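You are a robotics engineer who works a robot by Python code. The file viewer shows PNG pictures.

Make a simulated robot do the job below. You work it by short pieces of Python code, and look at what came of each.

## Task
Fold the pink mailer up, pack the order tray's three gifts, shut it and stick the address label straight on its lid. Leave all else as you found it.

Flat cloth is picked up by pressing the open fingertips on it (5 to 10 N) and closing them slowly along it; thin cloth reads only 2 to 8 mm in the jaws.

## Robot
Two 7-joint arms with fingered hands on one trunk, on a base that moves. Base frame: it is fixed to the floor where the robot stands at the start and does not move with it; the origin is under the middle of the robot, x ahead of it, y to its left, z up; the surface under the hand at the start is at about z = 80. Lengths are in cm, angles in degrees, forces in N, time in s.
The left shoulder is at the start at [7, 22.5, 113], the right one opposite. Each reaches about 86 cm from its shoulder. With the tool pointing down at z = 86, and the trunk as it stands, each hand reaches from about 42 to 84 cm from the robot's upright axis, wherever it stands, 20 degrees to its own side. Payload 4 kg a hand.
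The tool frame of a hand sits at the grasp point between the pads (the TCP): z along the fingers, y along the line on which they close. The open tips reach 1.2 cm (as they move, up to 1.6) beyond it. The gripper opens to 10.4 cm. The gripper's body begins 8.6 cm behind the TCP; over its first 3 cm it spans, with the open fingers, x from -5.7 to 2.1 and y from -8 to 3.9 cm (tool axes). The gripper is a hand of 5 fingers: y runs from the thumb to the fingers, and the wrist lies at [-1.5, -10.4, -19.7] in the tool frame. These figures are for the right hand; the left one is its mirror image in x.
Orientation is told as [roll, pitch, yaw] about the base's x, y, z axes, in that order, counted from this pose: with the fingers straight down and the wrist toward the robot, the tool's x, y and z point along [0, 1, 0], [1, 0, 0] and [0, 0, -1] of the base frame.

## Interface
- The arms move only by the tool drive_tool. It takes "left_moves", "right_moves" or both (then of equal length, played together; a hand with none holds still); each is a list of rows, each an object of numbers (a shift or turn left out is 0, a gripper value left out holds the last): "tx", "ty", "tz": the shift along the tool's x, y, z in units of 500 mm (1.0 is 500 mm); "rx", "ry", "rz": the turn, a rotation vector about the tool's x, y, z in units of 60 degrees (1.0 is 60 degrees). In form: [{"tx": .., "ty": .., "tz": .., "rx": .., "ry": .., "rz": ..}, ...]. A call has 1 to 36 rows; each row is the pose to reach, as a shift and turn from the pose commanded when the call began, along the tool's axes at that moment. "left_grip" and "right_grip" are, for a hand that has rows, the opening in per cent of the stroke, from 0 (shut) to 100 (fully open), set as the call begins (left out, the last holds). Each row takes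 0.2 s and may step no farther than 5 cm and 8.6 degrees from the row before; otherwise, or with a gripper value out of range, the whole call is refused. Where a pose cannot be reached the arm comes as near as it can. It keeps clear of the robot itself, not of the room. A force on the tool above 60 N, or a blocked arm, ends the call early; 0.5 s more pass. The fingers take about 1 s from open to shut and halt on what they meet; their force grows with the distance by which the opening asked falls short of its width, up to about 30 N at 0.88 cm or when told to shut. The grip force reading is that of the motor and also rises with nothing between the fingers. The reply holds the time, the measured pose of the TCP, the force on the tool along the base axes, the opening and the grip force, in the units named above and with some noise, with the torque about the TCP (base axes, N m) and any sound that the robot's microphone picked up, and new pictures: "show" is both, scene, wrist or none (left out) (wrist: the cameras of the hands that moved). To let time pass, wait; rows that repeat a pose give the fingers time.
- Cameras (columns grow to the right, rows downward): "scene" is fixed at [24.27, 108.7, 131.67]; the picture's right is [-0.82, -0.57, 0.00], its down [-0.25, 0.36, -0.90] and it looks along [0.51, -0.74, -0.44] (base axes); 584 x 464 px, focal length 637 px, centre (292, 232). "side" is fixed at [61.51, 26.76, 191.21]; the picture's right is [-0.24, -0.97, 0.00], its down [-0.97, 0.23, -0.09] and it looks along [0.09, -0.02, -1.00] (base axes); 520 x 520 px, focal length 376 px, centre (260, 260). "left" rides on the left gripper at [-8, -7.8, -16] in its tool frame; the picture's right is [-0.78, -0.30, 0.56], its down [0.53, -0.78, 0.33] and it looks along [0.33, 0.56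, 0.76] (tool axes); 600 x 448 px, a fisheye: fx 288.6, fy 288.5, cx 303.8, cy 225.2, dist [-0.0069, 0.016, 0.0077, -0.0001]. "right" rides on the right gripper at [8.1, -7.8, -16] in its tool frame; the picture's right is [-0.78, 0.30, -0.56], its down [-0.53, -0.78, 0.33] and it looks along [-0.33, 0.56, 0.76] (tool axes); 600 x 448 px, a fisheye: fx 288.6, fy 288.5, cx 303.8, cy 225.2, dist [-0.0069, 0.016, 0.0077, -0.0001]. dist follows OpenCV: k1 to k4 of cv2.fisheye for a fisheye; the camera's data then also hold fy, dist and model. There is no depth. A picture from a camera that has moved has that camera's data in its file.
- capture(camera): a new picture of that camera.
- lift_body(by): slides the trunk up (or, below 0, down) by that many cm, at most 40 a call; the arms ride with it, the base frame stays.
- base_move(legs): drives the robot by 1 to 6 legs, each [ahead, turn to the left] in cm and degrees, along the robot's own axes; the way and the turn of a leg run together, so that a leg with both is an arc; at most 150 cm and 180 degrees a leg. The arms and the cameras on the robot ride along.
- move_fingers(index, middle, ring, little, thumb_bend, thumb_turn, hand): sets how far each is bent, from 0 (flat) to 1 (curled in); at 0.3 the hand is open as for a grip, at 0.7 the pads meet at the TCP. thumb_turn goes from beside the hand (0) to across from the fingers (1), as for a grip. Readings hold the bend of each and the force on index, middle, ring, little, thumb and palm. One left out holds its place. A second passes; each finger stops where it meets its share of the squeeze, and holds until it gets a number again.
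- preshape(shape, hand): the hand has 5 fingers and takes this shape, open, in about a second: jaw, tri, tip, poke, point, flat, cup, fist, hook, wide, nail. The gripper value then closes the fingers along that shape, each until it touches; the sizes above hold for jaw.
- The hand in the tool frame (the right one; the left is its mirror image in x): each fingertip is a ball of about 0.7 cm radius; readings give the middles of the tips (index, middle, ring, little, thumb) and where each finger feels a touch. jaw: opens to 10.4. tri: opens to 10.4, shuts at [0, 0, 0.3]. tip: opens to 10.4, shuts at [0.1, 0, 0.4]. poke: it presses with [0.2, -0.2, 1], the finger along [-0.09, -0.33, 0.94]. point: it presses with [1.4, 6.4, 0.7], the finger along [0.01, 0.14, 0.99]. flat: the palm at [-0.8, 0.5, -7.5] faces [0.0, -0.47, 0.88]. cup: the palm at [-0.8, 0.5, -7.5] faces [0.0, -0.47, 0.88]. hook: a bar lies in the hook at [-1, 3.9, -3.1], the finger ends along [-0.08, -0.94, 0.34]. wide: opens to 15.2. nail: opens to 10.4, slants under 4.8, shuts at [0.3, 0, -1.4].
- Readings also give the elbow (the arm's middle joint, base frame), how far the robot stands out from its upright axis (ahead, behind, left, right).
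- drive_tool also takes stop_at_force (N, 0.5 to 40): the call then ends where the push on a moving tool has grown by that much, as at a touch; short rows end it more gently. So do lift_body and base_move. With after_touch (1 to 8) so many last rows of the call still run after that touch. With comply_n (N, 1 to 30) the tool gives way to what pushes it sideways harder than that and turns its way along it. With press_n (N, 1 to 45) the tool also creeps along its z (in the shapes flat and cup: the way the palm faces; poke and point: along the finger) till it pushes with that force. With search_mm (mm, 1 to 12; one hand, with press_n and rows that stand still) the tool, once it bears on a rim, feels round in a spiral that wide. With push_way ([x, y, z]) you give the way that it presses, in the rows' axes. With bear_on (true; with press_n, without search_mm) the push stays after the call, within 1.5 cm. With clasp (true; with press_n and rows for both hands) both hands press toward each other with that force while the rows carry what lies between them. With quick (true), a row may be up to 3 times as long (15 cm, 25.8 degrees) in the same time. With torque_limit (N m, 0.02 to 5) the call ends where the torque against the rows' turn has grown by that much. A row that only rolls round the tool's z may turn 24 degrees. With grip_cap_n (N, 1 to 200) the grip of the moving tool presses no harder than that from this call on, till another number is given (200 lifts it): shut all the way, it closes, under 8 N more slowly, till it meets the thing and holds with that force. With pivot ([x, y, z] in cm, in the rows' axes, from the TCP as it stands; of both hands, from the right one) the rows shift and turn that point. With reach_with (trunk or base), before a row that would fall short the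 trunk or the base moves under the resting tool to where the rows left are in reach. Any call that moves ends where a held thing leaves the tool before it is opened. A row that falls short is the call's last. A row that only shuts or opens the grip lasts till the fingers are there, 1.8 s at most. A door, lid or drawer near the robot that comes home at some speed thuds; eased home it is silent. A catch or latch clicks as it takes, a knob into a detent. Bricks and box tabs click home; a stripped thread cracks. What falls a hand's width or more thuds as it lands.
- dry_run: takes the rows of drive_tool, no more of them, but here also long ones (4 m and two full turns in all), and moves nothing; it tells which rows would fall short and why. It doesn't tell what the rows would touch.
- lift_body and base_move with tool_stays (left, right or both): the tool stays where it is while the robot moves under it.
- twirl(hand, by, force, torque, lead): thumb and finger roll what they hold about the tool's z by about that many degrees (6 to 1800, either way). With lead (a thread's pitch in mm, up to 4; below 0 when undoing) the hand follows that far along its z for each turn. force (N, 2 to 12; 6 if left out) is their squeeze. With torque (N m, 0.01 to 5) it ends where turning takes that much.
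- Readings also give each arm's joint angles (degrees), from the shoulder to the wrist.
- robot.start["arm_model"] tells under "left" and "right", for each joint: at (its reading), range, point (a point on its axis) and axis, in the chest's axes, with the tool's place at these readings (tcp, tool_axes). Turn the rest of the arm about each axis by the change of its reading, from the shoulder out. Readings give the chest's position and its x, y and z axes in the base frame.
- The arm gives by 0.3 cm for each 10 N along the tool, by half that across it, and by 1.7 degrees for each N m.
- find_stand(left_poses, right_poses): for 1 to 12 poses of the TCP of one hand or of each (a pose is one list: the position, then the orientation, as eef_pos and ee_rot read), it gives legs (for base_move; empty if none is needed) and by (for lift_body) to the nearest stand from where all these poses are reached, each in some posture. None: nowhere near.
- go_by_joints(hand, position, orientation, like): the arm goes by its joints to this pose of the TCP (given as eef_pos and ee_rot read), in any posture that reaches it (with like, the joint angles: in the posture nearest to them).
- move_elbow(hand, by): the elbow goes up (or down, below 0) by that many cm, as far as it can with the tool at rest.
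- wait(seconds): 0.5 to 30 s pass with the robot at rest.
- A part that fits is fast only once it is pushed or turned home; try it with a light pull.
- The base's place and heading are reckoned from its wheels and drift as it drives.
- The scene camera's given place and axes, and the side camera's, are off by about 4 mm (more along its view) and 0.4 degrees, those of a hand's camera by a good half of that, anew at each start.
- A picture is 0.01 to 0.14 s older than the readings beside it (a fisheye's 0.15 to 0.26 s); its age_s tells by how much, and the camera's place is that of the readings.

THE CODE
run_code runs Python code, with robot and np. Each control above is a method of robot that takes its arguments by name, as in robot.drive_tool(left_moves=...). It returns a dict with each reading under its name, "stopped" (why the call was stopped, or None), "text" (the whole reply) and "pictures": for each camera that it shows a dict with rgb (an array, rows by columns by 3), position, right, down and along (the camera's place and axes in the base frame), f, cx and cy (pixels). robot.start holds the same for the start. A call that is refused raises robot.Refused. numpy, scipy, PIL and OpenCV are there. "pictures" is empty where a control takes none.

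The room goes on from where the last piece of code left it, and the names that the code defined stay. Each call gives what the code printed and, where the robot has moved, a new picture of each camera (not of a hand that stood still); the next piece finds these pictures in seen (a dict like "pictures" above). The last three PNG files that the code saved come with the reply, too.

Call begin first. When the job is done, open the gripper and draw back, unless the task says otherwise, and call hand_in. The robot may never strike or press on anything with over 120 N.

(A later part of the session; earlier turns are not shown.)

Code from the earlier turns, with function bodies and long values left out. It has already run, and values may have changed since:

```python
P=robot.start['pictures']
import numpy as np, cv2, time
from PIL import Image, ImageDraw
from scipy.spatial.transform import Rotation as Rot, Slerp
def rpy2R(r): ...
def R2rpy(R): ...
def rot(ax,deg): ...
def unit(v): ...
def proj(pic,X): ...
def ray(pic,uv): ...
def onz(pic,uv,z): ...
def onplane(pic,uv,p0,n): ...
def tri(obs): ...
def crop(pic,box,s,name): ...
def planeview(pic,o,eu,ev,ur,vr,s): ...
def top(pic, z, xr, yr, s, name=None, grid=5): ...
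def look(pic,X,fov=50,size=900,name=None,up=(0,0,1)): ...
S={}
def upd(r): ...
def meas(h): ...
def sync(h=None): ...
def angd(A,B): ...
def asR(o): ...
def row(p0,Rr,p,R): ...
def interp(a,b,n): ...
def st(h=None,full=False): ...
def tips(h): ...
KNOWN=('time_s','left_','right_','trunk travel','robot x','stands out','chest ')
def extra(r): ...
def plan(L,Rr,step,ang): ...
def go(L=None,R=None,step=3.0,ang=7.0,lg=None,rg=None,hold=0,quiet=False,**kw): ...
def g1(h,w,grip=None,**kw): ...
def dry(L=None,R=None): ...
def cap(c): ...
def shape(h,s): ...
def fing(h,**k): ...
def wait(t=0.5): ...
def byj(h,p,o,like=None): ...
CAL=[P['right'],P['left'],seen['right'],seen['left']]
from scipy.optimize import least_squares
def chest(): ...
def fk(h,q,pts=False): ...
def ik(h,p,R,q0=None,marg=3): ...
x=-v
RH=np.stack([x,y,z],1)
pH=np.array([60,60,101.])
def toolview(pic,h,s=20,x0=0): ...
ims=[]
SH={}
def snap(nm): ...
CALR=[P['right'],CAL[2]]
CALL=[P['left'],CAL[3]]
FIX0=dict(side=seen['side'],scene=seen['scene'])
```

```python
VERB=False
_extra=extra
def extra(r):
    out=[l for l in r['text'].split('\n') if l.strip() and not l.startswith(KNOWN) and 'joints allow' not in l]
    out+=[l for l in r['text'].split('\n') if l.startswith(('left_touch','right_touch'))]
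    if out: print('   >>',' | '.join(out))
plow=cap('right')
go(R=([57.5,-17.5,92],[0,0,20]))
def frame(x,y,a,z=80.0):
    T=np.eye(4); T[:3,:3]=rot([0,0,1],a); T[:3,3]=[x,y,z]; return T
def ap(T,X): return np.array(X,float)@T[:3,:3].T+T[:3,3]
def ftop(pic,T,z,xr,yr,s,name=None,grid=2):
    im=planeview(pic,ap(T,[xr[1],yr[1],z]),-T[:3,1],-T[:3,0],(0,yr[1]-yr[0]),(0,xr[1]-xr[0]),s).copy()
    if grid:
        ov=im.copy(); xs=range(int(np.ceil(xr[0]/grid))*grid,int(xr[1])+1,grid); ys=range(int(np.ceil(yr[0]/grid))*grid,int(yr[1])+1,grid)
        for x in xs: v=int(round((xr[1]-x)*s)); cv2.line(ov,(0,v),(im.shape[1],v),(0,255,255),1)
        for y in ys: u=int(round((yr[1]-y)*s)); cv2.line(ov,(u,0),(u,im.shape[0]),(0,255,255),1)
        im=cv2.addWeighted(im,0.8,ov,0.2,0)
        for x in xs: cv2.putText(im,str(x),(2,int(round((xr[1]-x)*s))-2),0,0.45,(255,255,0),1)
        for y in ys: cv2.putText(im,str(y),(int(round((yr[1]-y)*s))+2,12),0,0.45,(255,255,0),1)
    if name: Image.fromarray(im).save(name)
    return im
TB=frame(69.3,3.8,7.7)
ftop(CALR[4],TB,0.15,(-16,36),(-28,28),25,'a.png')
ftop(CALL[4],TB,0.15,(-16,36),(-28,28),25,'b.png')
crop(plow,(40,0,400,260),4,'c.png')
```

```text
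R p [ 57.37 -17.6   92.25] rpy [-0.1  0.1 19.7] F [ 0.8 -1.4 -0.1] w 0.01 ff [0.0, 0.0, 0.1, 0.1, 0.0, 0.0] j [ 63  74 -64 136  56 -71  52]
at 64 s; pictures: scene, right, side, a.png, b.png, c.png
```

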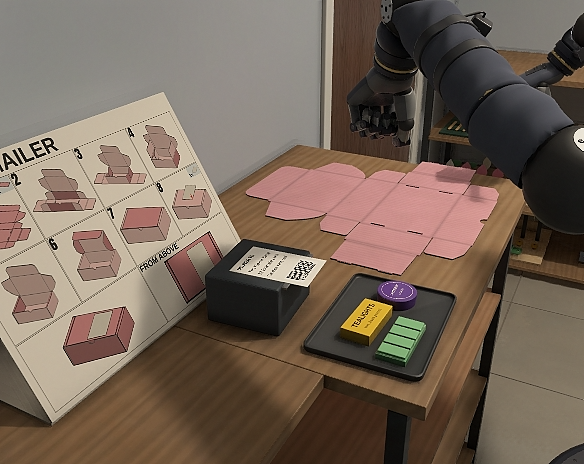

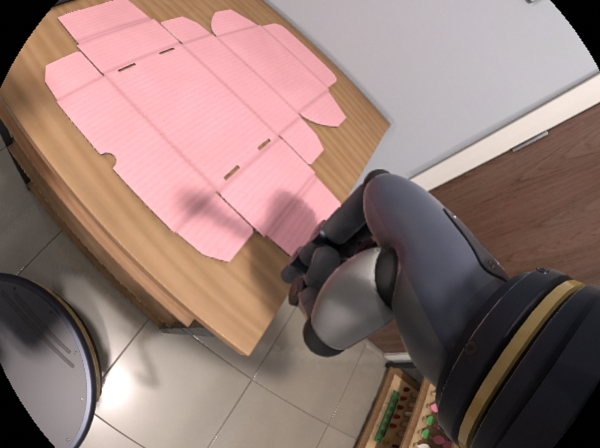

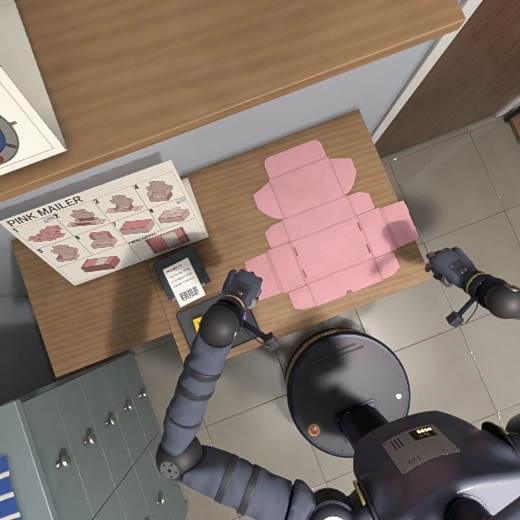

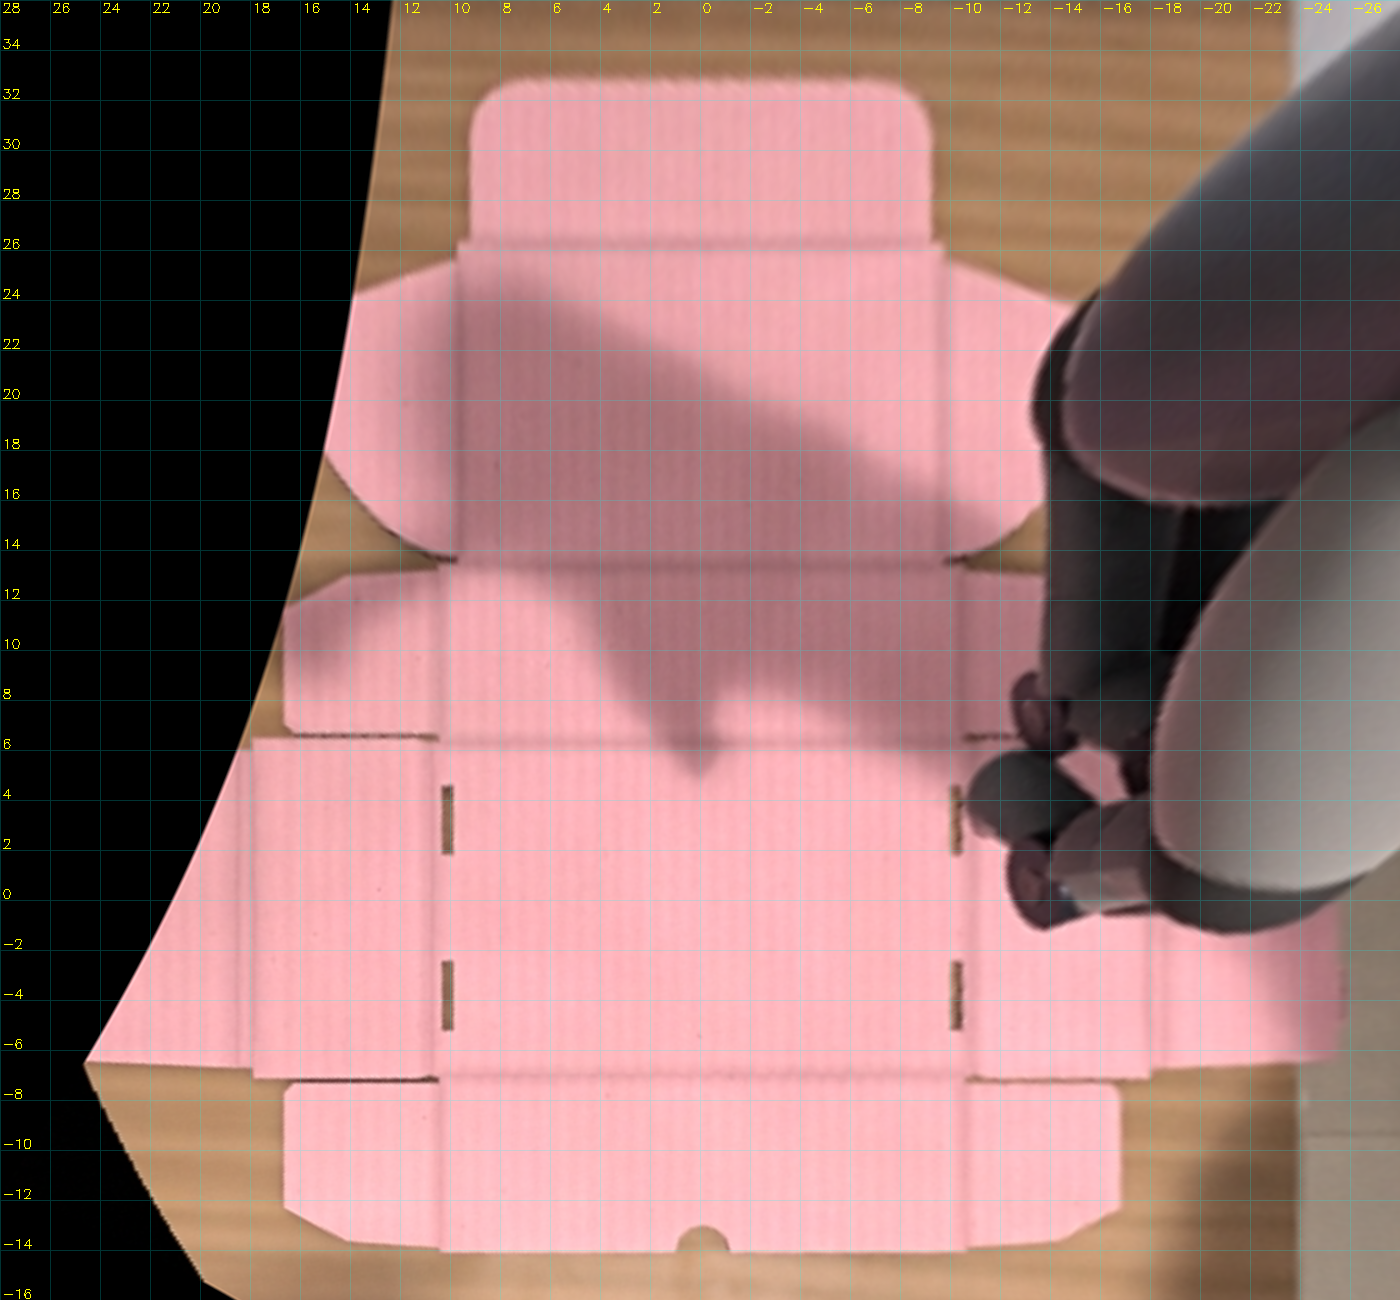

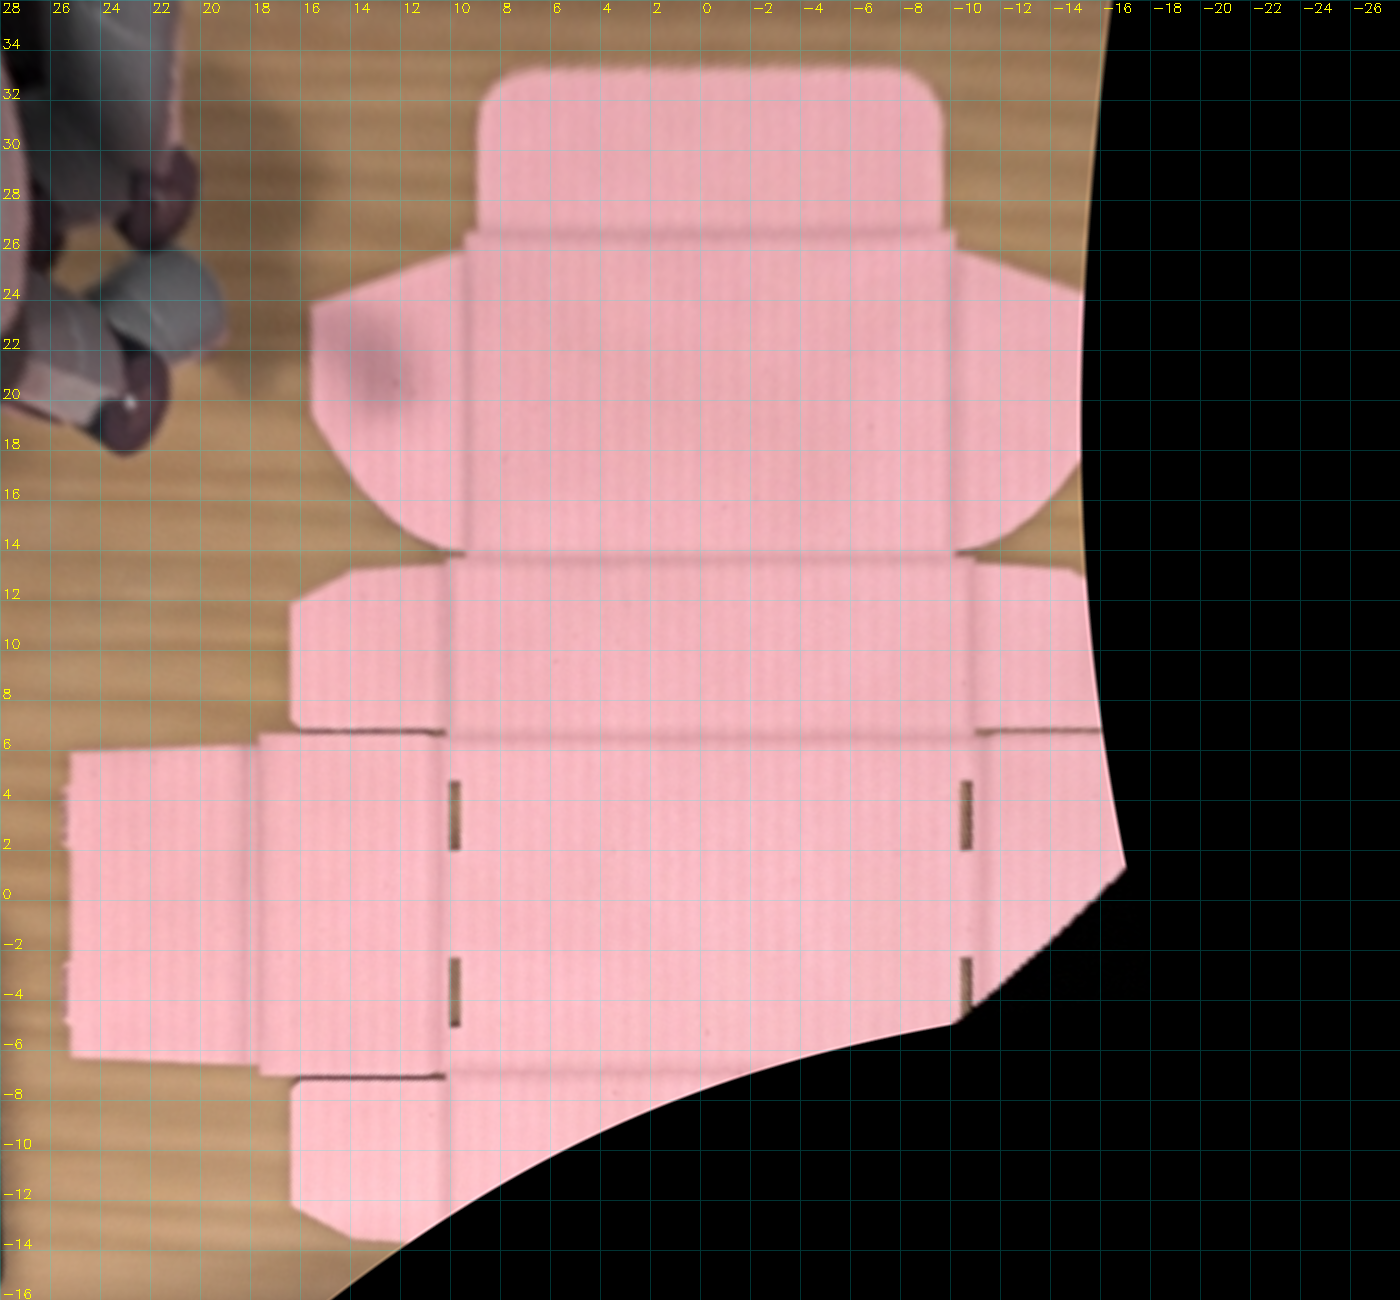

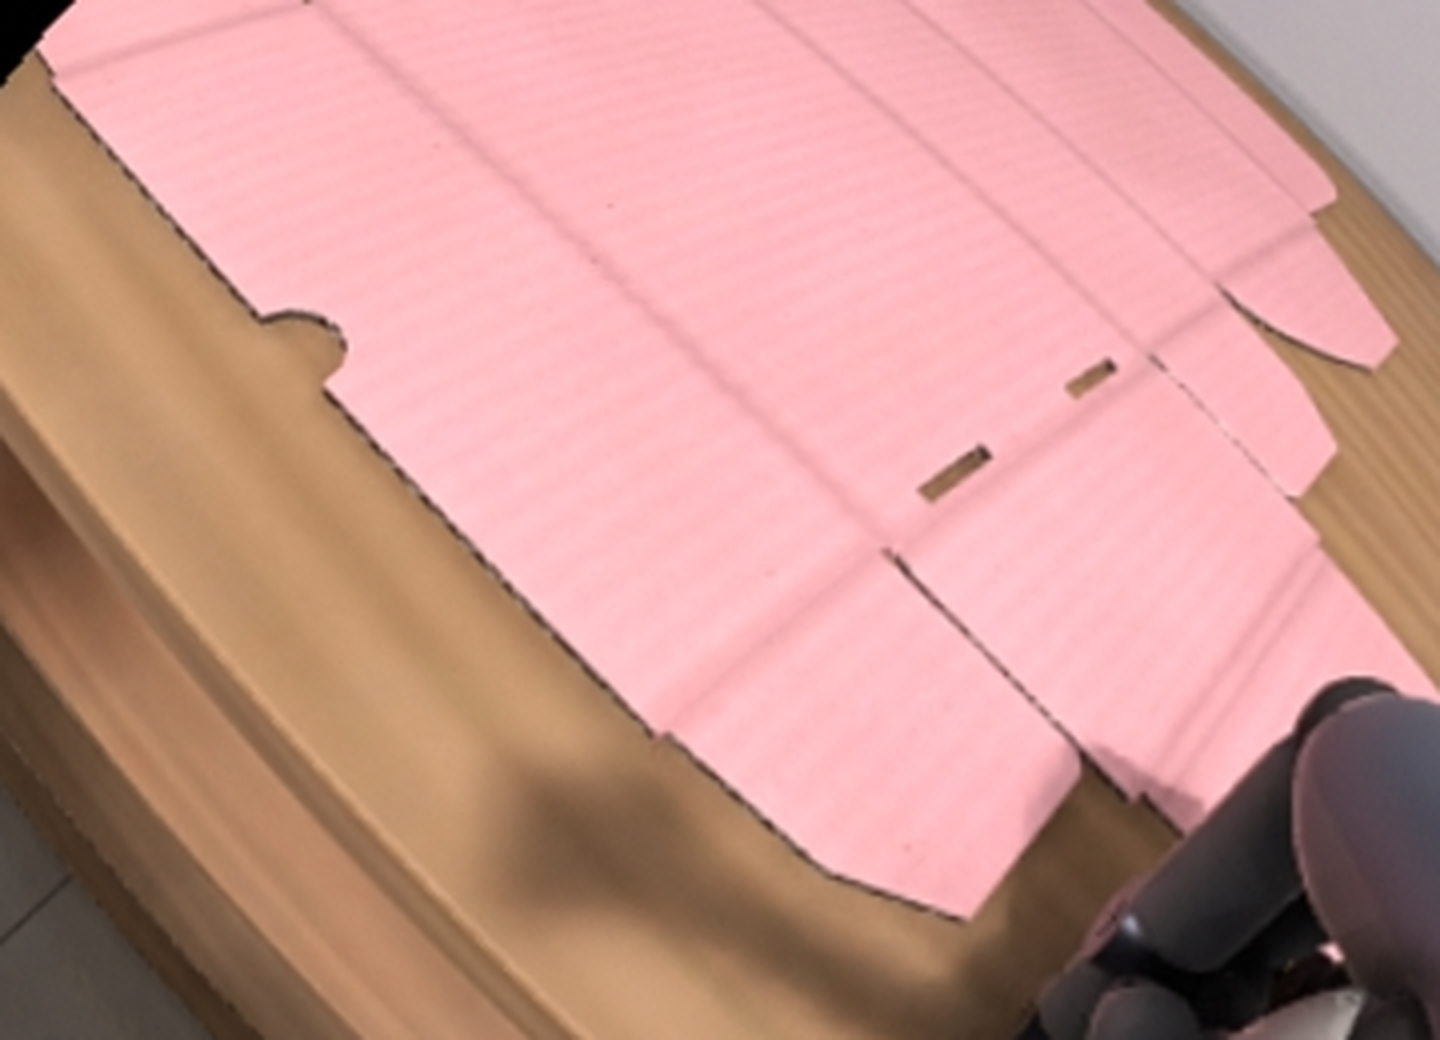

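```python
lib4=r'''
TH=0.15
def mir(p): return [(x,-y) for x,y in p]
def mirx(p): return [(-x,y) for x,y in p]
ear=[(6.95,10.55),(6.95,16.4),(7.3,16.75),(12.0,16.75),(13.35,14.3),(13.6,10.55)]
dust=[(14.05,9.75),(14.2,10.8),(14.65,11.7),(15.3,12.6),(16.9,14.1),(19.6,15.9),(23.8,15.9),(26.05,9.75)]
outer=[(-6.8,10.8),(-6.8,17.95),(6.8,17.95),(6.8,10.8)]
rim=[(-6.45,17.95),(-6.45,18.55),(6.45,18.55),(6.45,17.95)]
inner=[(-6.45,18.55),(-6.1,25.5),(6.1,25.5),(6.45,18.55)]
tuck=[(26.7,9.25),(31.1,9.25),(32.2,8.95),(33.0,8.15),(33.3,7.05),(33.3,-7.05),(33.0,-8.15),(32.2,-8.95),(31.1,-9.25),(26.7,-9.25)]
# name: parent, hinge point, hinge axis (positive = valley fold), polygon
PAN=dict(base=(None,None,None,[(-6.7,-10.8),(-6.7,10.8),(6.7,10.8),(6.7,-10.8)]),
 front=('base',(-6.7,0),(0,1),[(-6.7,10.55),(-13.8,10.55),(-13.8,1.05),(-13.05,0.75),(-12.75,0),(-13.05,-0.75),(-13.8,-1.05),(-13.8,-10.55),(-6.7,-10.55)]),
 back=('base',(6.7,0),(0,-1),[(6.7,10.55),(13.8,10.55),(13.8,-10.55),(6.7,-10.55)]),
 lid=('back',(13.8,0),(0,-1),[(13.8,9.75),(26.7,9.75),(26.7,-9.75),(13.8,-9.75)]),
 tuck=('lid',(26.7,0),(0,-1),tuck),
 dl=('lid',(0,9.75),(1,0),dust), dr=('lid',(0,-9.75),(-1,0),mir(dust)),
 ebl=('back',(0,10.55),(1,0),ear), ebr=('back',(0,-10.55),(-1,0),mir(ear)),
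 efl=('front',(0,10.55),(1,0),mirx(ear)), efr=('front',(0,-10.55),(-1,0),mir(mirx(ear))),
 ol=('base',(0,10.8),(1,0),outer), rl=('ol',(0,17.95),(1,0),rim), il=('rl',(0,18.55),(1,0),inner),
 orr=('base',(0,-10.8),(-1,0),mir(outer)), rr=('orr',(0,-17.95),(-1,0),mir(rim)), ir=('rr',(0,-18.55),(-1,0),mir(inner)))
def panT(T,A):
    out={}
    for k,(par,hp,ax,poly) in PAN.items():
        if par is None: out[k]=T; continue
        R=rot([ax[0],ax[1],0],A.get(k,0)); p=np.array([hp[0],hp[1],TH/2]); M=np.eye(4); M[:3,:3]=R; M[:3,3]=p-R@p
        out[k]=out[par]@M
    return out
def panpts(T,A,z=TH/2):
    Ts=panT(T,A); return {k:ap(Ts[k],[(x,y,z) for x,y in PAN[k][3]]) for k in PAN}
def densify(Q,d=0.7,closed=True):
    Q=np.array(Q,float); out=[]
    for i in range(len(Q) if closed else len(Q)-1):
        a,b=Q[i],Q[(i+1)%len(Q)]; n=max(1,int(np.linalg.norm(b-a)/d)); out+=[a+(b-a)*j/n for j in range(n)]
    if not closed: out.append(Q[-1])
    return np.array(out)
def pinkness(rgb):
    f=cv2.GaussianBlur(rgb.astype(np.float32),(0,0),0.6); return (f[...,0]+f[...,2]-2*f[...,1])/(f.sum(-1)+30)
CORR={k:np.zeros(6) for k in ('left','right','scene','side')}
def cor(pic,name,c=None):
    if pic.get('cor') and c is None: return pic
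    c=CORR[name] if c is None else c
    M=np.stack([pic['right'],pic['down'],pic['along']],1); U,_,Vt=np.linalg.svd(M); M=U@Vt
    M2=M@Rot.from_rotvec(np.radians(c[3:])).as_matrix(); q=dict(pic)
    q.update(position=pic['position']+M@c[:3],right=M2[:,0],down=M2[:,1],along=M2[:,2],cor=True); return q
'''
open('lib4.py','w').write(lib4); exec(lib4)
# outline samples with outward normals
from matplotlib.path import Path as MP
polys={k:MP(np.array(v[3])) for k,v in PAN.items()}
def inside(p): return any(m.contains_point(p) for m in polys.values())
OS=[]
for k,v in PAN.items():
    Q=np.array(v[3],float)
    for i in range(len(Q)):
        a,b=Q[i],Q[(i+1)%len(Q)]; L=np.linalg.norm(b-a)
        if L<2: continue
        t=(b-a)/L; n=np.array([t[1],-t[0]])
        if polys[k].contains_point((a+b)/2+n*0.05): n=-n
        for s_ in np.arange(0.8,L-0.7,0.8):
            p=a+t*s_
            if not any(inside(p+n*d) for d in (0.1,0.5,1.0,1.5)): OS.append(np.r_[p,n])
OS=np.array(OS); print(len(OS))
def detect(pic,T,rng=0.7):
    pk=pinkness(pic['rgb']); ds=np.linspace(-rng,rng,41); res=[]
    lum=pic['rgb'].astype(np.float32).sum(-1)
    for x,y,nx,ny in OS:
        X=ap(T,np.stack([x+nx*ds,y+ny*ds,np.full_like(ds,TH)],1)); uv=proj(pic,X).astype(np.float32)
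        if uv.min()<3 or uv[:,0].max()>pk.shape[1]-4 or uv[:,1].max()>pk.shape[0]-4: continue
        v=cv2.remap(pk,uv[None,:,0],uv[None,:,1],cv2.INTER_LINEAR)[0]; l=cv2.remap(lum,uv[None,:,0],uv[None,:,1],cv2.INTER_LINEAR)[0]
        a,b=v[:4].mean(),v[-4:].mean()
        if a<0.07 or b>0.02 or l[-4:].mean()<200 or l[:4].mean()<330: continue
        i=np.argmax(v<(a+b)/2); f=(v[i-1]-(a+b)/2)/(v[i-1]-v[i]); res.append(np.r_[x,y,nx,ny,uv[i-1]+(uv[i]-uv[i-1])*f])
    return np.array(res)
views=[('right',c) for c in CALR[2:]+[plow,seen['right']]]+[('left',c) for c in CALL[2:]]+[('side',FIX0['side']),('scene',FIX0['scene'])]
names=['left','right','scene','side']
x=np.zeros(27); x[:3]=[69.05,3.6,7.7]; x[3+12:3+18]=[0,0.55,0,-0.45,0,0]
def unpack(x): return frame(*x[:3]),{n:x[3+6*i:9+6*i] for i,n in enumerate(names)}
for it,rng in enumerate([1.6,1.2,0.8,0.7]):
    T,C=unpack(x); obs=[detect(cor(c,n,C[n]),T,rng*(1.6 if n=='scene' else 1.15 if n=='side' else 1)) for n,c in views]
    def f(x):
        T,C=unpack(x); r=[]
        for (n,c),o in zip(views,obs):
            if len(o)==0: continue
            pc=cor(c,n,C[n]); X=np.c_[o[:,:2],np.full(len(o),TH)]; tt=np.c_[-o[:,3],o[:,2],np.zeros(len(o))]
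            u=proj(pc,ap(T,X)); t=proj(pc,ap(T,X+tt*0.1))-u; t/=np.linalg.norm(t,axis=1)[:,None]; d=o[:,4:6]-u
            r.append((d[:,0]*t[:,1]-d[:,1]*t[:,0])/1.0)
        for n in names: r.append(C[n]/np.array([.25,.25,.3,.25,.25,.25] if n in('left','right') else [.5,.5,.8,.4,.4,.4])*2)
        return np.concatenate(r)
    s=least_squares(f,x,loss='soft_l1'); x=s.x; print(it,[len(o) for o in obs],np.sqrt(np.mean(s.fun**2)).round(2))
TB,C=unpack(x); print(x[:3],C)
```

```text
Traceback (most recent call last):
  File "code12", line 50, in <module>
    from matplotlib.path import Path as MP
ModuleNotFoundError: No module named 'matplotlib'
at 64 s; pictures: none, as the robot has not moved
```

```python
class MP:
    def __init__(s,Q): s.Q=np.array(Q,np.float32).reshape(-1,1,2)
    def contains_point(s,p): return cv2.pointPolygonTest(s.Q,(float(p[0]),float(p[1])),False)>0
polys={k:MP(np.array(v[3])) for k,v in PAN.items()}
def inside(p): return any(m.contains_point(p) for m in polys.values())
OS=[]
for k,v in PAN.items():
    Q=np.array(v[3],float)
    for i in range(len(Q)):
        a,b=Q[i],Q[(i+1)%len(Q)]; L=np.linalg.norm(b-a)
        if L<2: continue
        t=(b-a)/L; n=np.array([t[1],-t[0]])
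        if polys[k].contains_point((a+b)/2+n*0.05): n=-n
        for s_ in np.arange(0.8,L-0.7,0.8):
            p=a+t*s_
            if not any(inside(p+n*d) for d in (0.1,0.5,1.0,1.5)): OS.append(np.r_[p,n])
OS=np.array(OS); print(len(OS))
def detect(pic,T,rng=0.7):
    pk=pinkness(pic['rgb']); ds=np.linspace(-rng,rng,41); res=[]
    lum=pic['rgb'].astype(np.float32).sum(-1)
    for x,y,nx,ny in OS:
        X=ap(T,np.stack([x+nx*ds,y+ny*ds,np.full_like(ds,TH)],1)); uv=proj(pic,X).astype(np.float32)
        if uv.min()<3 or uv[:,0].max()>pk.shape[1]-4 or uv[:,1].max()>pk.shape[0]-4: continue
        v=cv2.remap(pk,uv[None,:,0].copy(),uv[None,:,1].copy(),cv2.INTER_LINEAR)[0]; l=cv2.remap(lum,uv[None,:,0].copy(),uv[None,:,1].copy(),cv2.INTER_LINEAR)[0]
        a,b=v[:4].mean(),v[-4:].mean()
        if a<0.07 or b>0.03 or l[-4:].mean()<180 or l[:4].mean()<330: continue
        i=np.argmax(v<(a+b)/2); f=(v[i-1]-(a+b)/2)/(v[i-1]-v[i]); res.append(np.r_[x,y,nx,ny,uv[i-1]+(uv[i]-uv[i-1])*f])
    return np.array(res)
views=[('right',c) for c in CALR[2:]+[plow]]+[('left',c) for c in CALL[2:]]+[('side',FIX0['side']),('scene',FIX0['scene'])]
names=['left','right','scene','side']
x=np.zeros(27); x[:3]=[69.05,3.6,7.7]; x[3+12:3+18]=[0,0.55,0,-0.45,0,0]
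def unpack(x): return frame(*x[:3]),{n:x[3+6*i:9+6*i] for i,n in enumerate(names)}
for it,rng in enumerate([1.6,1.2,0.8,0.7]):
    T,C=unpack(x); obs=[detect(cor(c,n,C[n]),T,rng*(1.6 if n=='scene' else 1.15 if n=='side' else 1)) for n,c in views]
    def f(x):
        T,C=unpack(x); r=[]
        for (n,c),o in zip(views,obs):
            if len(o)==0: continue
            pc=cor(c,n,C[n]); X=np.c_[o[:,:2],np.full(len(o),TH)]; tt=np.c_[-o[:,3],o[:,2],np.zeros(len(o))]
            u=proj(pc,ap(T,X)); t=proj(pc,ap(T,X+tt*0.1))-u; t/=np.linalg.norm(t,axis=1)[:,None]; d=o[:,4:6]-u
            r.append((d[:,0]*t[:,1]-d[:,1]*t[:,0])/1.0)
        for n in names: r.append(C[n]/np.array([.25,.25,.3,.25,.25,.25] if n in('left','right') else [.5,.5,.8,.4,.4,.4])*2)
        return np.concatenate(r)
    s=least_squares(f,x,loss='soft_l1'); x=s.x; print(it,[len(o) for o in obs],np.sqrt(np.mean(s.fun**2)).round(2))
TB,C=unpack(x); print(x[:3],C)
CORR.update(C)
def cap(c): return cor(robot.capture(camera=c)['pictures'][c],c)
def overlay(pic,T,A,s=2,box=None,keys=None,col=(0,255,255),pts=None):
    im=cv2.resize(pic['rgb'],None,fx=s,fy=s,interpolation=cv2.INTER_CUBIC)
    for k,Q in panpts(T,A).items():
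        if keys is not None and k not in keys: continue
        uv=(proj(pic,densify(Q))+0.5)*s-0.5
        cv2.polylines(im,[np.round(np.clip(uv,-5000,5000)*16).astype(np.int32)],True,col,1,cv2.LINE_AA,4)
    if pts is not None:
        for u in (proj(pic,pts)+0.5)*s-0.5: cv2.circle(im,(int(u[0]),int(u[1])),3,(255,0,0),-1)
    if box: im=im[int(box[1]*s):int(box[3]*s),int(box[0]*s):int(box[2]*s)]
    return im
def save(im,n): Image.fromarray(im).save(n)
save(np.hstack([overlay(cor(FIX0['scene'],'scene'),TB,{},3,(230,130,530,330)),overlay(cor(FIX0['side'],'side'),TB,{},3,(230,130,430,330))]),'a.png')
save(np.hstack([overlay(cor(CALR[5],'right'),TB,{},2,(50,0,400,350)),overlay(cor(CALL[-1],'left'),TB,{},2,(200,0,550,350))]),'b.png')
ims=[]
for nm in ['jaw','poke','point','flat','hook','nail 25']:
    S['left_fingertips'],keep=SH[nm]['tips'],(S['left_fingertips'],S['left_eef_pos'],S['left_ee_rot'])
    S['left_eef_pos'],S['left_ee_rot']=SH[nm]['pose'][0],R2rpy(SH[nm]['pose'][1])
    ims.append(toolview(cor(SH[nm]['pic'],'scene'),'left')); S['left_fingertips'],S['left_eef_pos'],S['left_ee_rot']=keep
save(np.vstack([np.hstack(ims[0:3]),np.hstack(ims[3:6])]),'c.png')
```

```text
169
0 [93, 108, 97, 146, 55, 91, 82, 91, 94, 144, 164, 143] 0.66
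1 [95, 108, 98, 147, 52, 92, 82, 91, 94, 146, 168, 149] 0.66
2 [98, 109, 98, 128, 49, 94, 83, 91, 94, 145, 167, 151] 0.65
3 [98, 108, 99, 116, 46, 94, 83, 92, 93, 145, 167, 152] 0.63
[69.07  3.49  7.76] {'left': array([ 0.16, -0.1 ,  0.15, -0.15,  0.12,  0.15]), 'right': array([-0.08,  0.14,  0.2 , -0.05,  0.22, -0.06]), 'scene': array([ 1.06, -0.07,  0.63, -0.77, -0.57,  0.17]), 'side': array([ 0.12,  0.08,  1.39, -0.09, -0.17, -0.04])}
at 64 s; pictures: a.png, b.png, c.png
```

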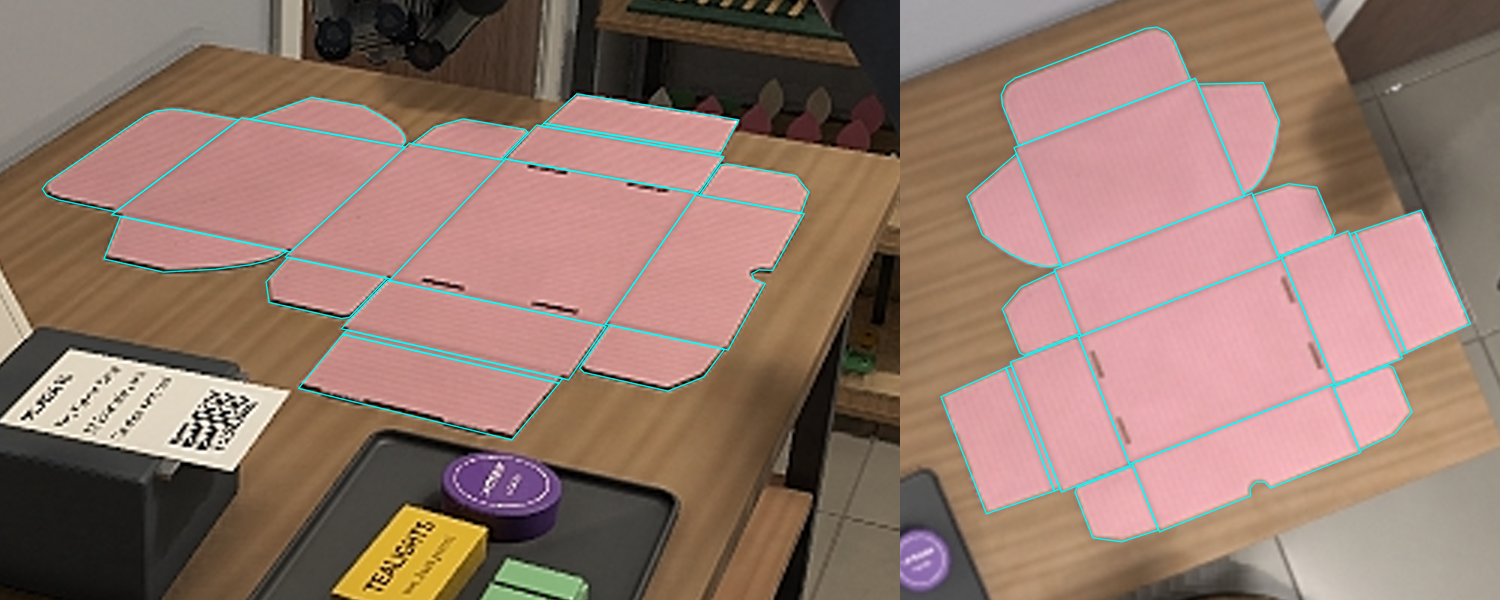

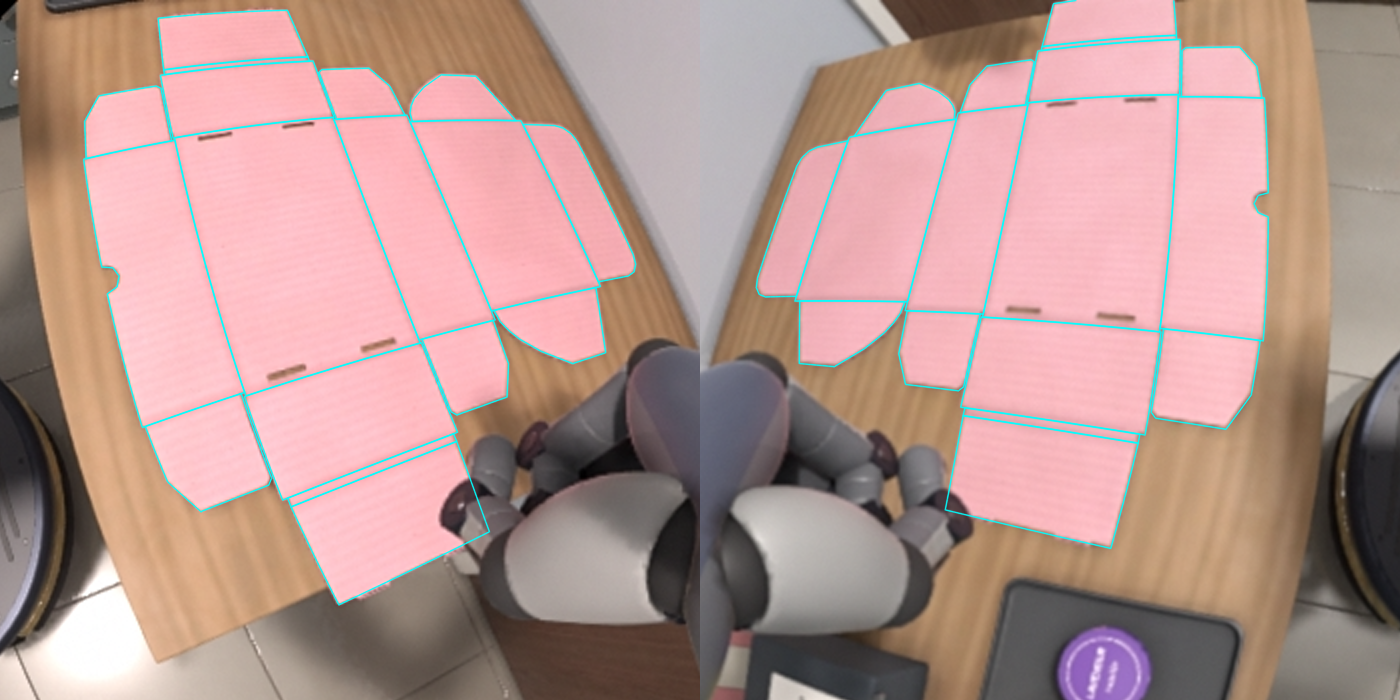

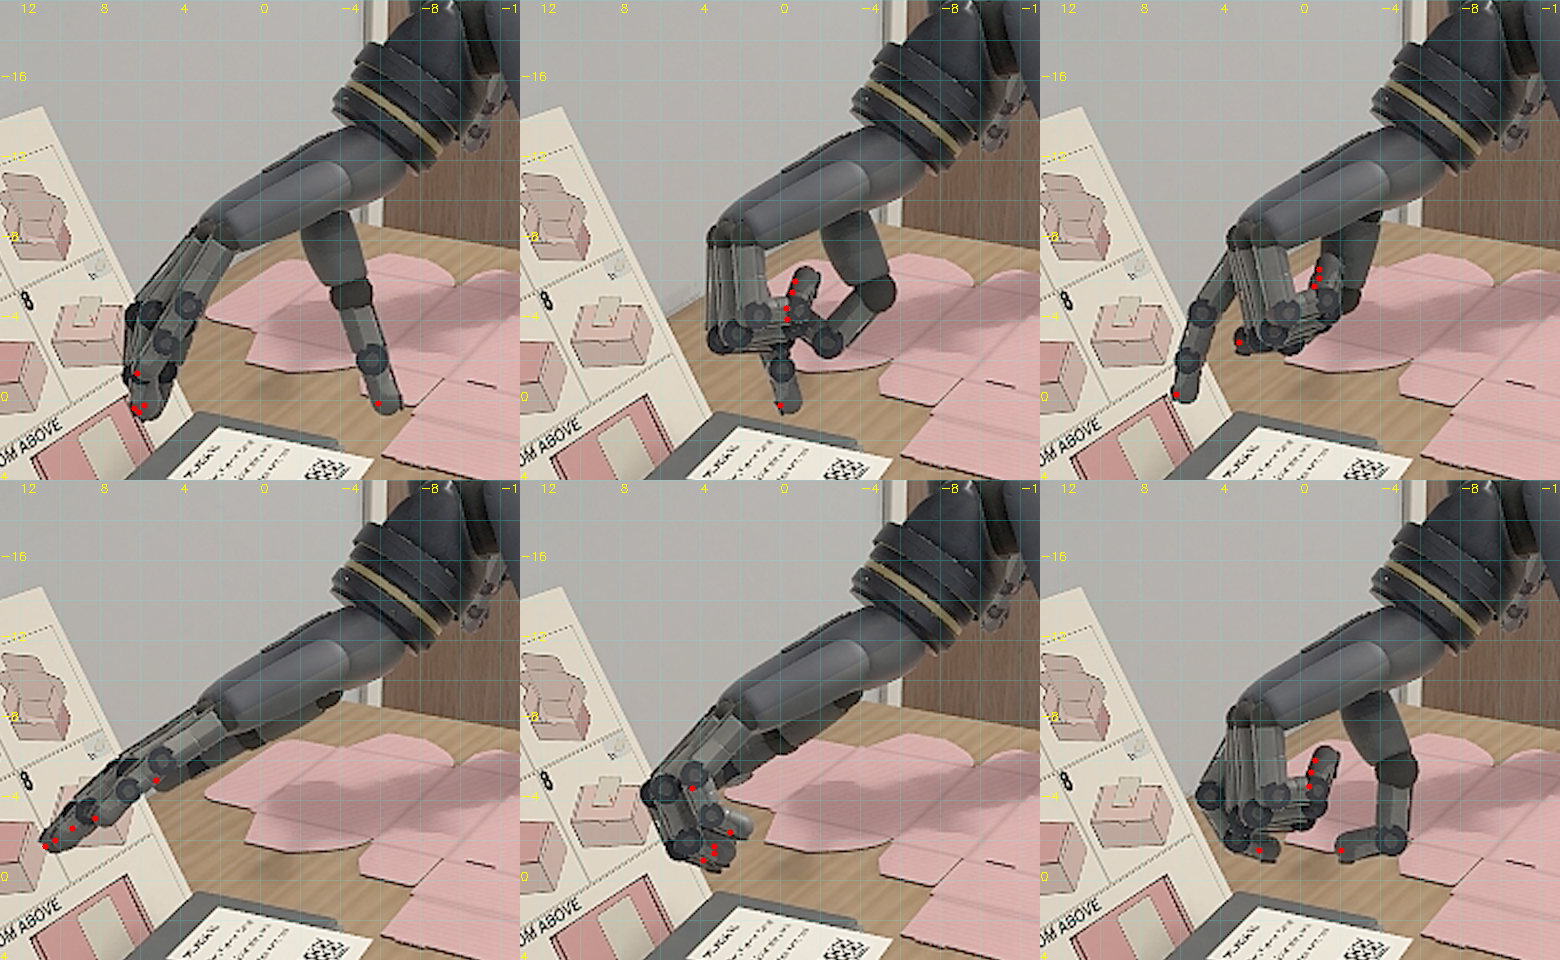

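```python
# fingertip constraint for the scene camera
pk=SH['poke']; pp,RR=pk['pose']; tipX=pp+RR@np.array(pk['tips'][0])
uv_t=proj(cor(pk['pic'],'scene'),tipX+RR@np.array([0,-0.42,-0.3]))[0]
def f2(x):
    T,C=unpack(x); return np.r_[f(x),(proj(cor(FIX0['scene'],'scene',C['scene']),tipX)[0]-uv_t)*3]
s=least_squares(f2,x,loss='soft_l1'); x=s.x; TB,C=unpack(x); CORR.update(C); print(x[:3],C,np.sqrt(np.mean(s.fun**2)))
TB0=TB.copy()
def inv(T): return np.linalg.inv(T)
def loc(T,X): return ap(inv(T),X)
for pic,n,uvs in [(CALR[2],'right',[(343,119),(183,417)]),(CALR[4],'right',[(429,179),(218,386)]),(CALR[5],'right',[(128,330),(64,120)]),(CALL[2],'left',[(380,414)]),(CALL[-1],'left',[(260,33),(514,130),(505,280),(462,445)]),(FIX0['side'],'side',[(360,109),(431,279),(187,374)])]:
    print(n,[loc(TB,onz(cor(pic,n),uv,80.0)).round(2).tolist() for uv in uvs])
ftop(cor(CALL[2],'left'),TB,0,(-22,42),(10,62),20,'a.png')
lib5=r'''
KN=np.array([[0.75,2.35,-8.2],[-1.1,2.85,-8.1],[-2.85,2.45,-8.3],[-4.55,1.8,-8.5]])
FL=np.array([[4.5,2.45,2.15],[4.9,2.6,2.15],[4.5,2.45,2.15],[3.7,2.0,2.0]])
def chain(k,t,L):
    d=t-k; D=np.linalg.norm(d); e=d/D; n=unit(np.cross(e,[1,0,0])); 
    n=n if n@np.array([0,e[2],-e[1]])>0 else -n
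    def pts(a):
        ang=np.array([0,a,a*1.75]); return np.vstack([[0,0],np.cumsum(L[:,None]*np.stack([np.cos(ang),-np.sin(ang)],1),0)])
    aa=np.radians(np.arange(0,120,1.)); a=aa[np.argmin([abs(np.linalg.norm(pts(a)[-1])-D) for a in aa])]
    Q=pts(a); Q*=D/np.linalg.norm(Q[-1]); b=-np.arctan2(Q[-1,1],Q[-1,0]); Q=Q@np.array([[np.cos(b),np.sin(b)],[-np.sin(b),np.cos(b)]])
    return k+Q[:,:1]*e+Q[:,1:]*n
def handmodel(h,tp):
    tp=np.array(tp,float).copy(); sg=np.array([-1,1,1]) if h=='left' else np.ones(3); tp*=sg; out=[]; lab=[]
    def cap_(a,b,r0,r1,l):
        a=np.array(a,float); b=np.array(b,float); n=max(1,int(np.ceil(np.linalg.norm(b-a)/(0.8*min(r0,r1)))))
        for i in range(n+1): out.append(np.r_[a+(b-a)*i/n,r0+(r1-r0)*i/n]); lab.append(l)
    for i,nm in enumerate(['ix','mi','ri','li']):
        Q=chain(KN[i],tp[i],FL[i]); cap_(Q[0],Q[1],0.95,0.85,nm+'1'); cap_(Q[1],Q[2],0.85,0.78,nm+'2'); cap_(Q[2],Q[3],0.78,0.7,nm+'3')
        cap_(KN[i]+[0,-0.8,-0.4],[-1.6+(KN[i][0]+1.8)*0.6,-4.2,-11.6],1.2,1.7,'palm')
    t=tp[4]
    if t[0]>3:
        b=np.array([1.0,-2.4,-10.0]); m=b+unit(t-b+[2.5,0,0])*4.6; ip=m+(t-m)*0.6+[0.3,0,0]
    else:
        b=np.array([0.3,-2.5,-9.3]); m=np.array([0.2,float(np.interp(t[1],[-8.4,-6,-0.4,0.2,2,3.1],[-4.2,-4.0,-3.0,-2.5,-2.2,-2.2])),-5.2])
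        if t[2]<-1.2 and t[1]<1: m[1]=-4.3
        d=t-m; D=np.linalg.norm(d); e=d/D; a=min((3.3**2-2.3**2+D*D)/(2*D),3.3); n=unit(np.array([0,-e[2],e[1]])); ip=m+e*a+n*np.sqrt(max(0,3.3**2-a*a))*(1 if t[1]>-6.5 else 0)
    cap_(b,m,1.6,1.1,'th1'); cap_(m,ip,0.95,0.85,'th2'); cap_(ip,t,0.85,0.72,'th3')
    cap_([-1.5,-6.6,-14.4],[-1.5,-10.4,-19.7],3.2,3.6,'wrist'); cap_([0,-8.5,-17],[8.1,-7.8,-16],0.8,0.8,'rod'); cap_([8.3,-8.2,-16.6],[8.4,-8.4,-16.9],2.6,2.6,'cam')
    out=np.array(out); out[:,:3]*=sg; return out,np.array(lab)
def hm(h): return handmodel(h,S[h+'_fingertips'])
def place(H,p,R): return np.c_[np.array(p,float)+H[0][:,:3]@asR(R).T,H[0][:,3]],H[1]
def dpoly(X,poly):
    Q=np.array(poly,float); a=Q; b=np.roll(Q,-1,0); p=X[:,None,:2]; ab=b-a
    t=np.clip(((p-a)*ab).sum(-1)/(ab*ab).sum(-1),0,1); d=np.linalg.norm(p-a-t[...,None]*ab,axis=-1).min(1)
    c=((a[:,1]>p[...,1])!=(b[:,1]>p[...,1]))&(p[...,0]<a[:,0]+(p[...,1]-a[:,1])*ab[:,0]/np.where(ab[:,1]==0,1e-9,ab[:,1]))
    d=np.where(c.sum(1)%2==1,0,d); return np.hypot(d,X[:,2]-TH/2)-TH/2
def dbox(X,lo,hi): 
    q=np.maximum(np.array(lo)-X,X-np.array(hi)); return np.linalg.norm(np.maximum(q,0),axis=1)+np.minimum(q.max(1),0)
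OBST={}
def clear(Hw,T,A,other=None,lim=1.0,skip=()):
    Sp,lab=Hw; res=[]
    def add(k,d):
        for g in set(l[:2] for l in lab[d<lim]):
            m=np.array([l[:2]==g for l in lab]); i=np.argmin(np.where(m,d,99)); res.append((round(float(d[i]),2),k,str(lab[i])))
    if T is not None:
        for k,Tk in panT(T,A).items():
            if k not in skip: add(k,dpoly(loc(Tk,Sp[:,:3]),PAN[k][3])-Sp[:,3])
    for k,(To,lo,hi) in OBST.items():
        if k not in skip: add(k,dbox(loc(To,Sp[:,:3]),lo,hi)-Sp[:,3])
    if other is not None:
        D=np.linalg.norm(Sp[:,None,:3]-other[0][None,:,:3],axis=-1)-Sp[:,None,3]-other[0][None,:,3]
        i,j=np.unravel_index(np.argmin(D),D.shape)
        if D[i,j]<lim+2: res.append((round(float(D[i,j]),2),'other:'+other[1][j],str(lab[i])))
    return sorted(res)
def drawhand(im,pic,Hw,s=1,box=None):
    for x,y,z,r in Hw[0]:
        X=np.array([x,y,z]); u=(proj(pic,X)[0]+0.5)*s-0.5
        if box: u=u-np.array(box[:2])*s
        cv2.circle(im,(int(u[0]),int(u[1])),int(pic['f']*s*r/np.linalg.norm(X-pic['position'])),(255,255,0),1,cv2.LINE_AA)
    return im
'''
open('lib5.py','w').write(lib5); exec(lib5)
ims=[]
for nm in ['jaw','poke','point','flat']:
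    pic=cor(SH[nm]['pic'],'scene'); bx=(210,30,410,240); im=cv2.resize(pic['rgb'][30:240,210:410],None,fx=2,fy=2,interpolation=cv2.INTER_CUBIC)
    Hw=place(handmodel('left',SH[nm]['tips']),*SH[nm]['pose']); a=drawhand(im,pic,Hw,2,bx)
    pic=cor(SH[nm]['lp'],'left'); im=pic['rgb'][100:448,0:400].copy(); k=np.array([l not in('cam','rod','wrist') for l in Hw[1]])
    b=drawhand(im,pic,(Hw[0][k],Hw[1][k]),1,(0,100)); ims.append(np.vstack([a,b]))
save(np.hstack(ims),'b.png')
```

```text
[69.09  3.51  7.74] {'left': array([ 0.14, -0.09,  0.17, -0.14,  0.13,  0.15]), 'right': array([-0.09,  0.12,  0.2 , -0.05,  0.23, -0.05]), 'scene': array([ 0.27,  0.29,  0.66, -0.62, -0.23,  0.09]), 'side': array([ 0.12,  0.08,  1.39, -0.08, -0.18, -0.03])} 0.6392432668810686
right [[36.84, -23.81, 0.0], [-18.03, -24.16, 0.0]]
right [[36.77, -24.67, 0.0], [-18.06, -24.14, 0.0]]
right [[-18.3, -24.03, 0.0], [-18.57, 4.78, 0.0]]
left [[-18.13, 51.43, 0.0]]
left [[36.33, -23.66, 0.0], [-18.18, 4.03, 0.0], [-18.85, 23.73, 0.0], [-20.38, 45.52, 0.0]]
side [[36.67, -24.36, 0.0], [-18.54, -23.73, 0.0], [-18.1, 52.05, 0.0]]
at 64 s; pictures: a.png, b.png
```

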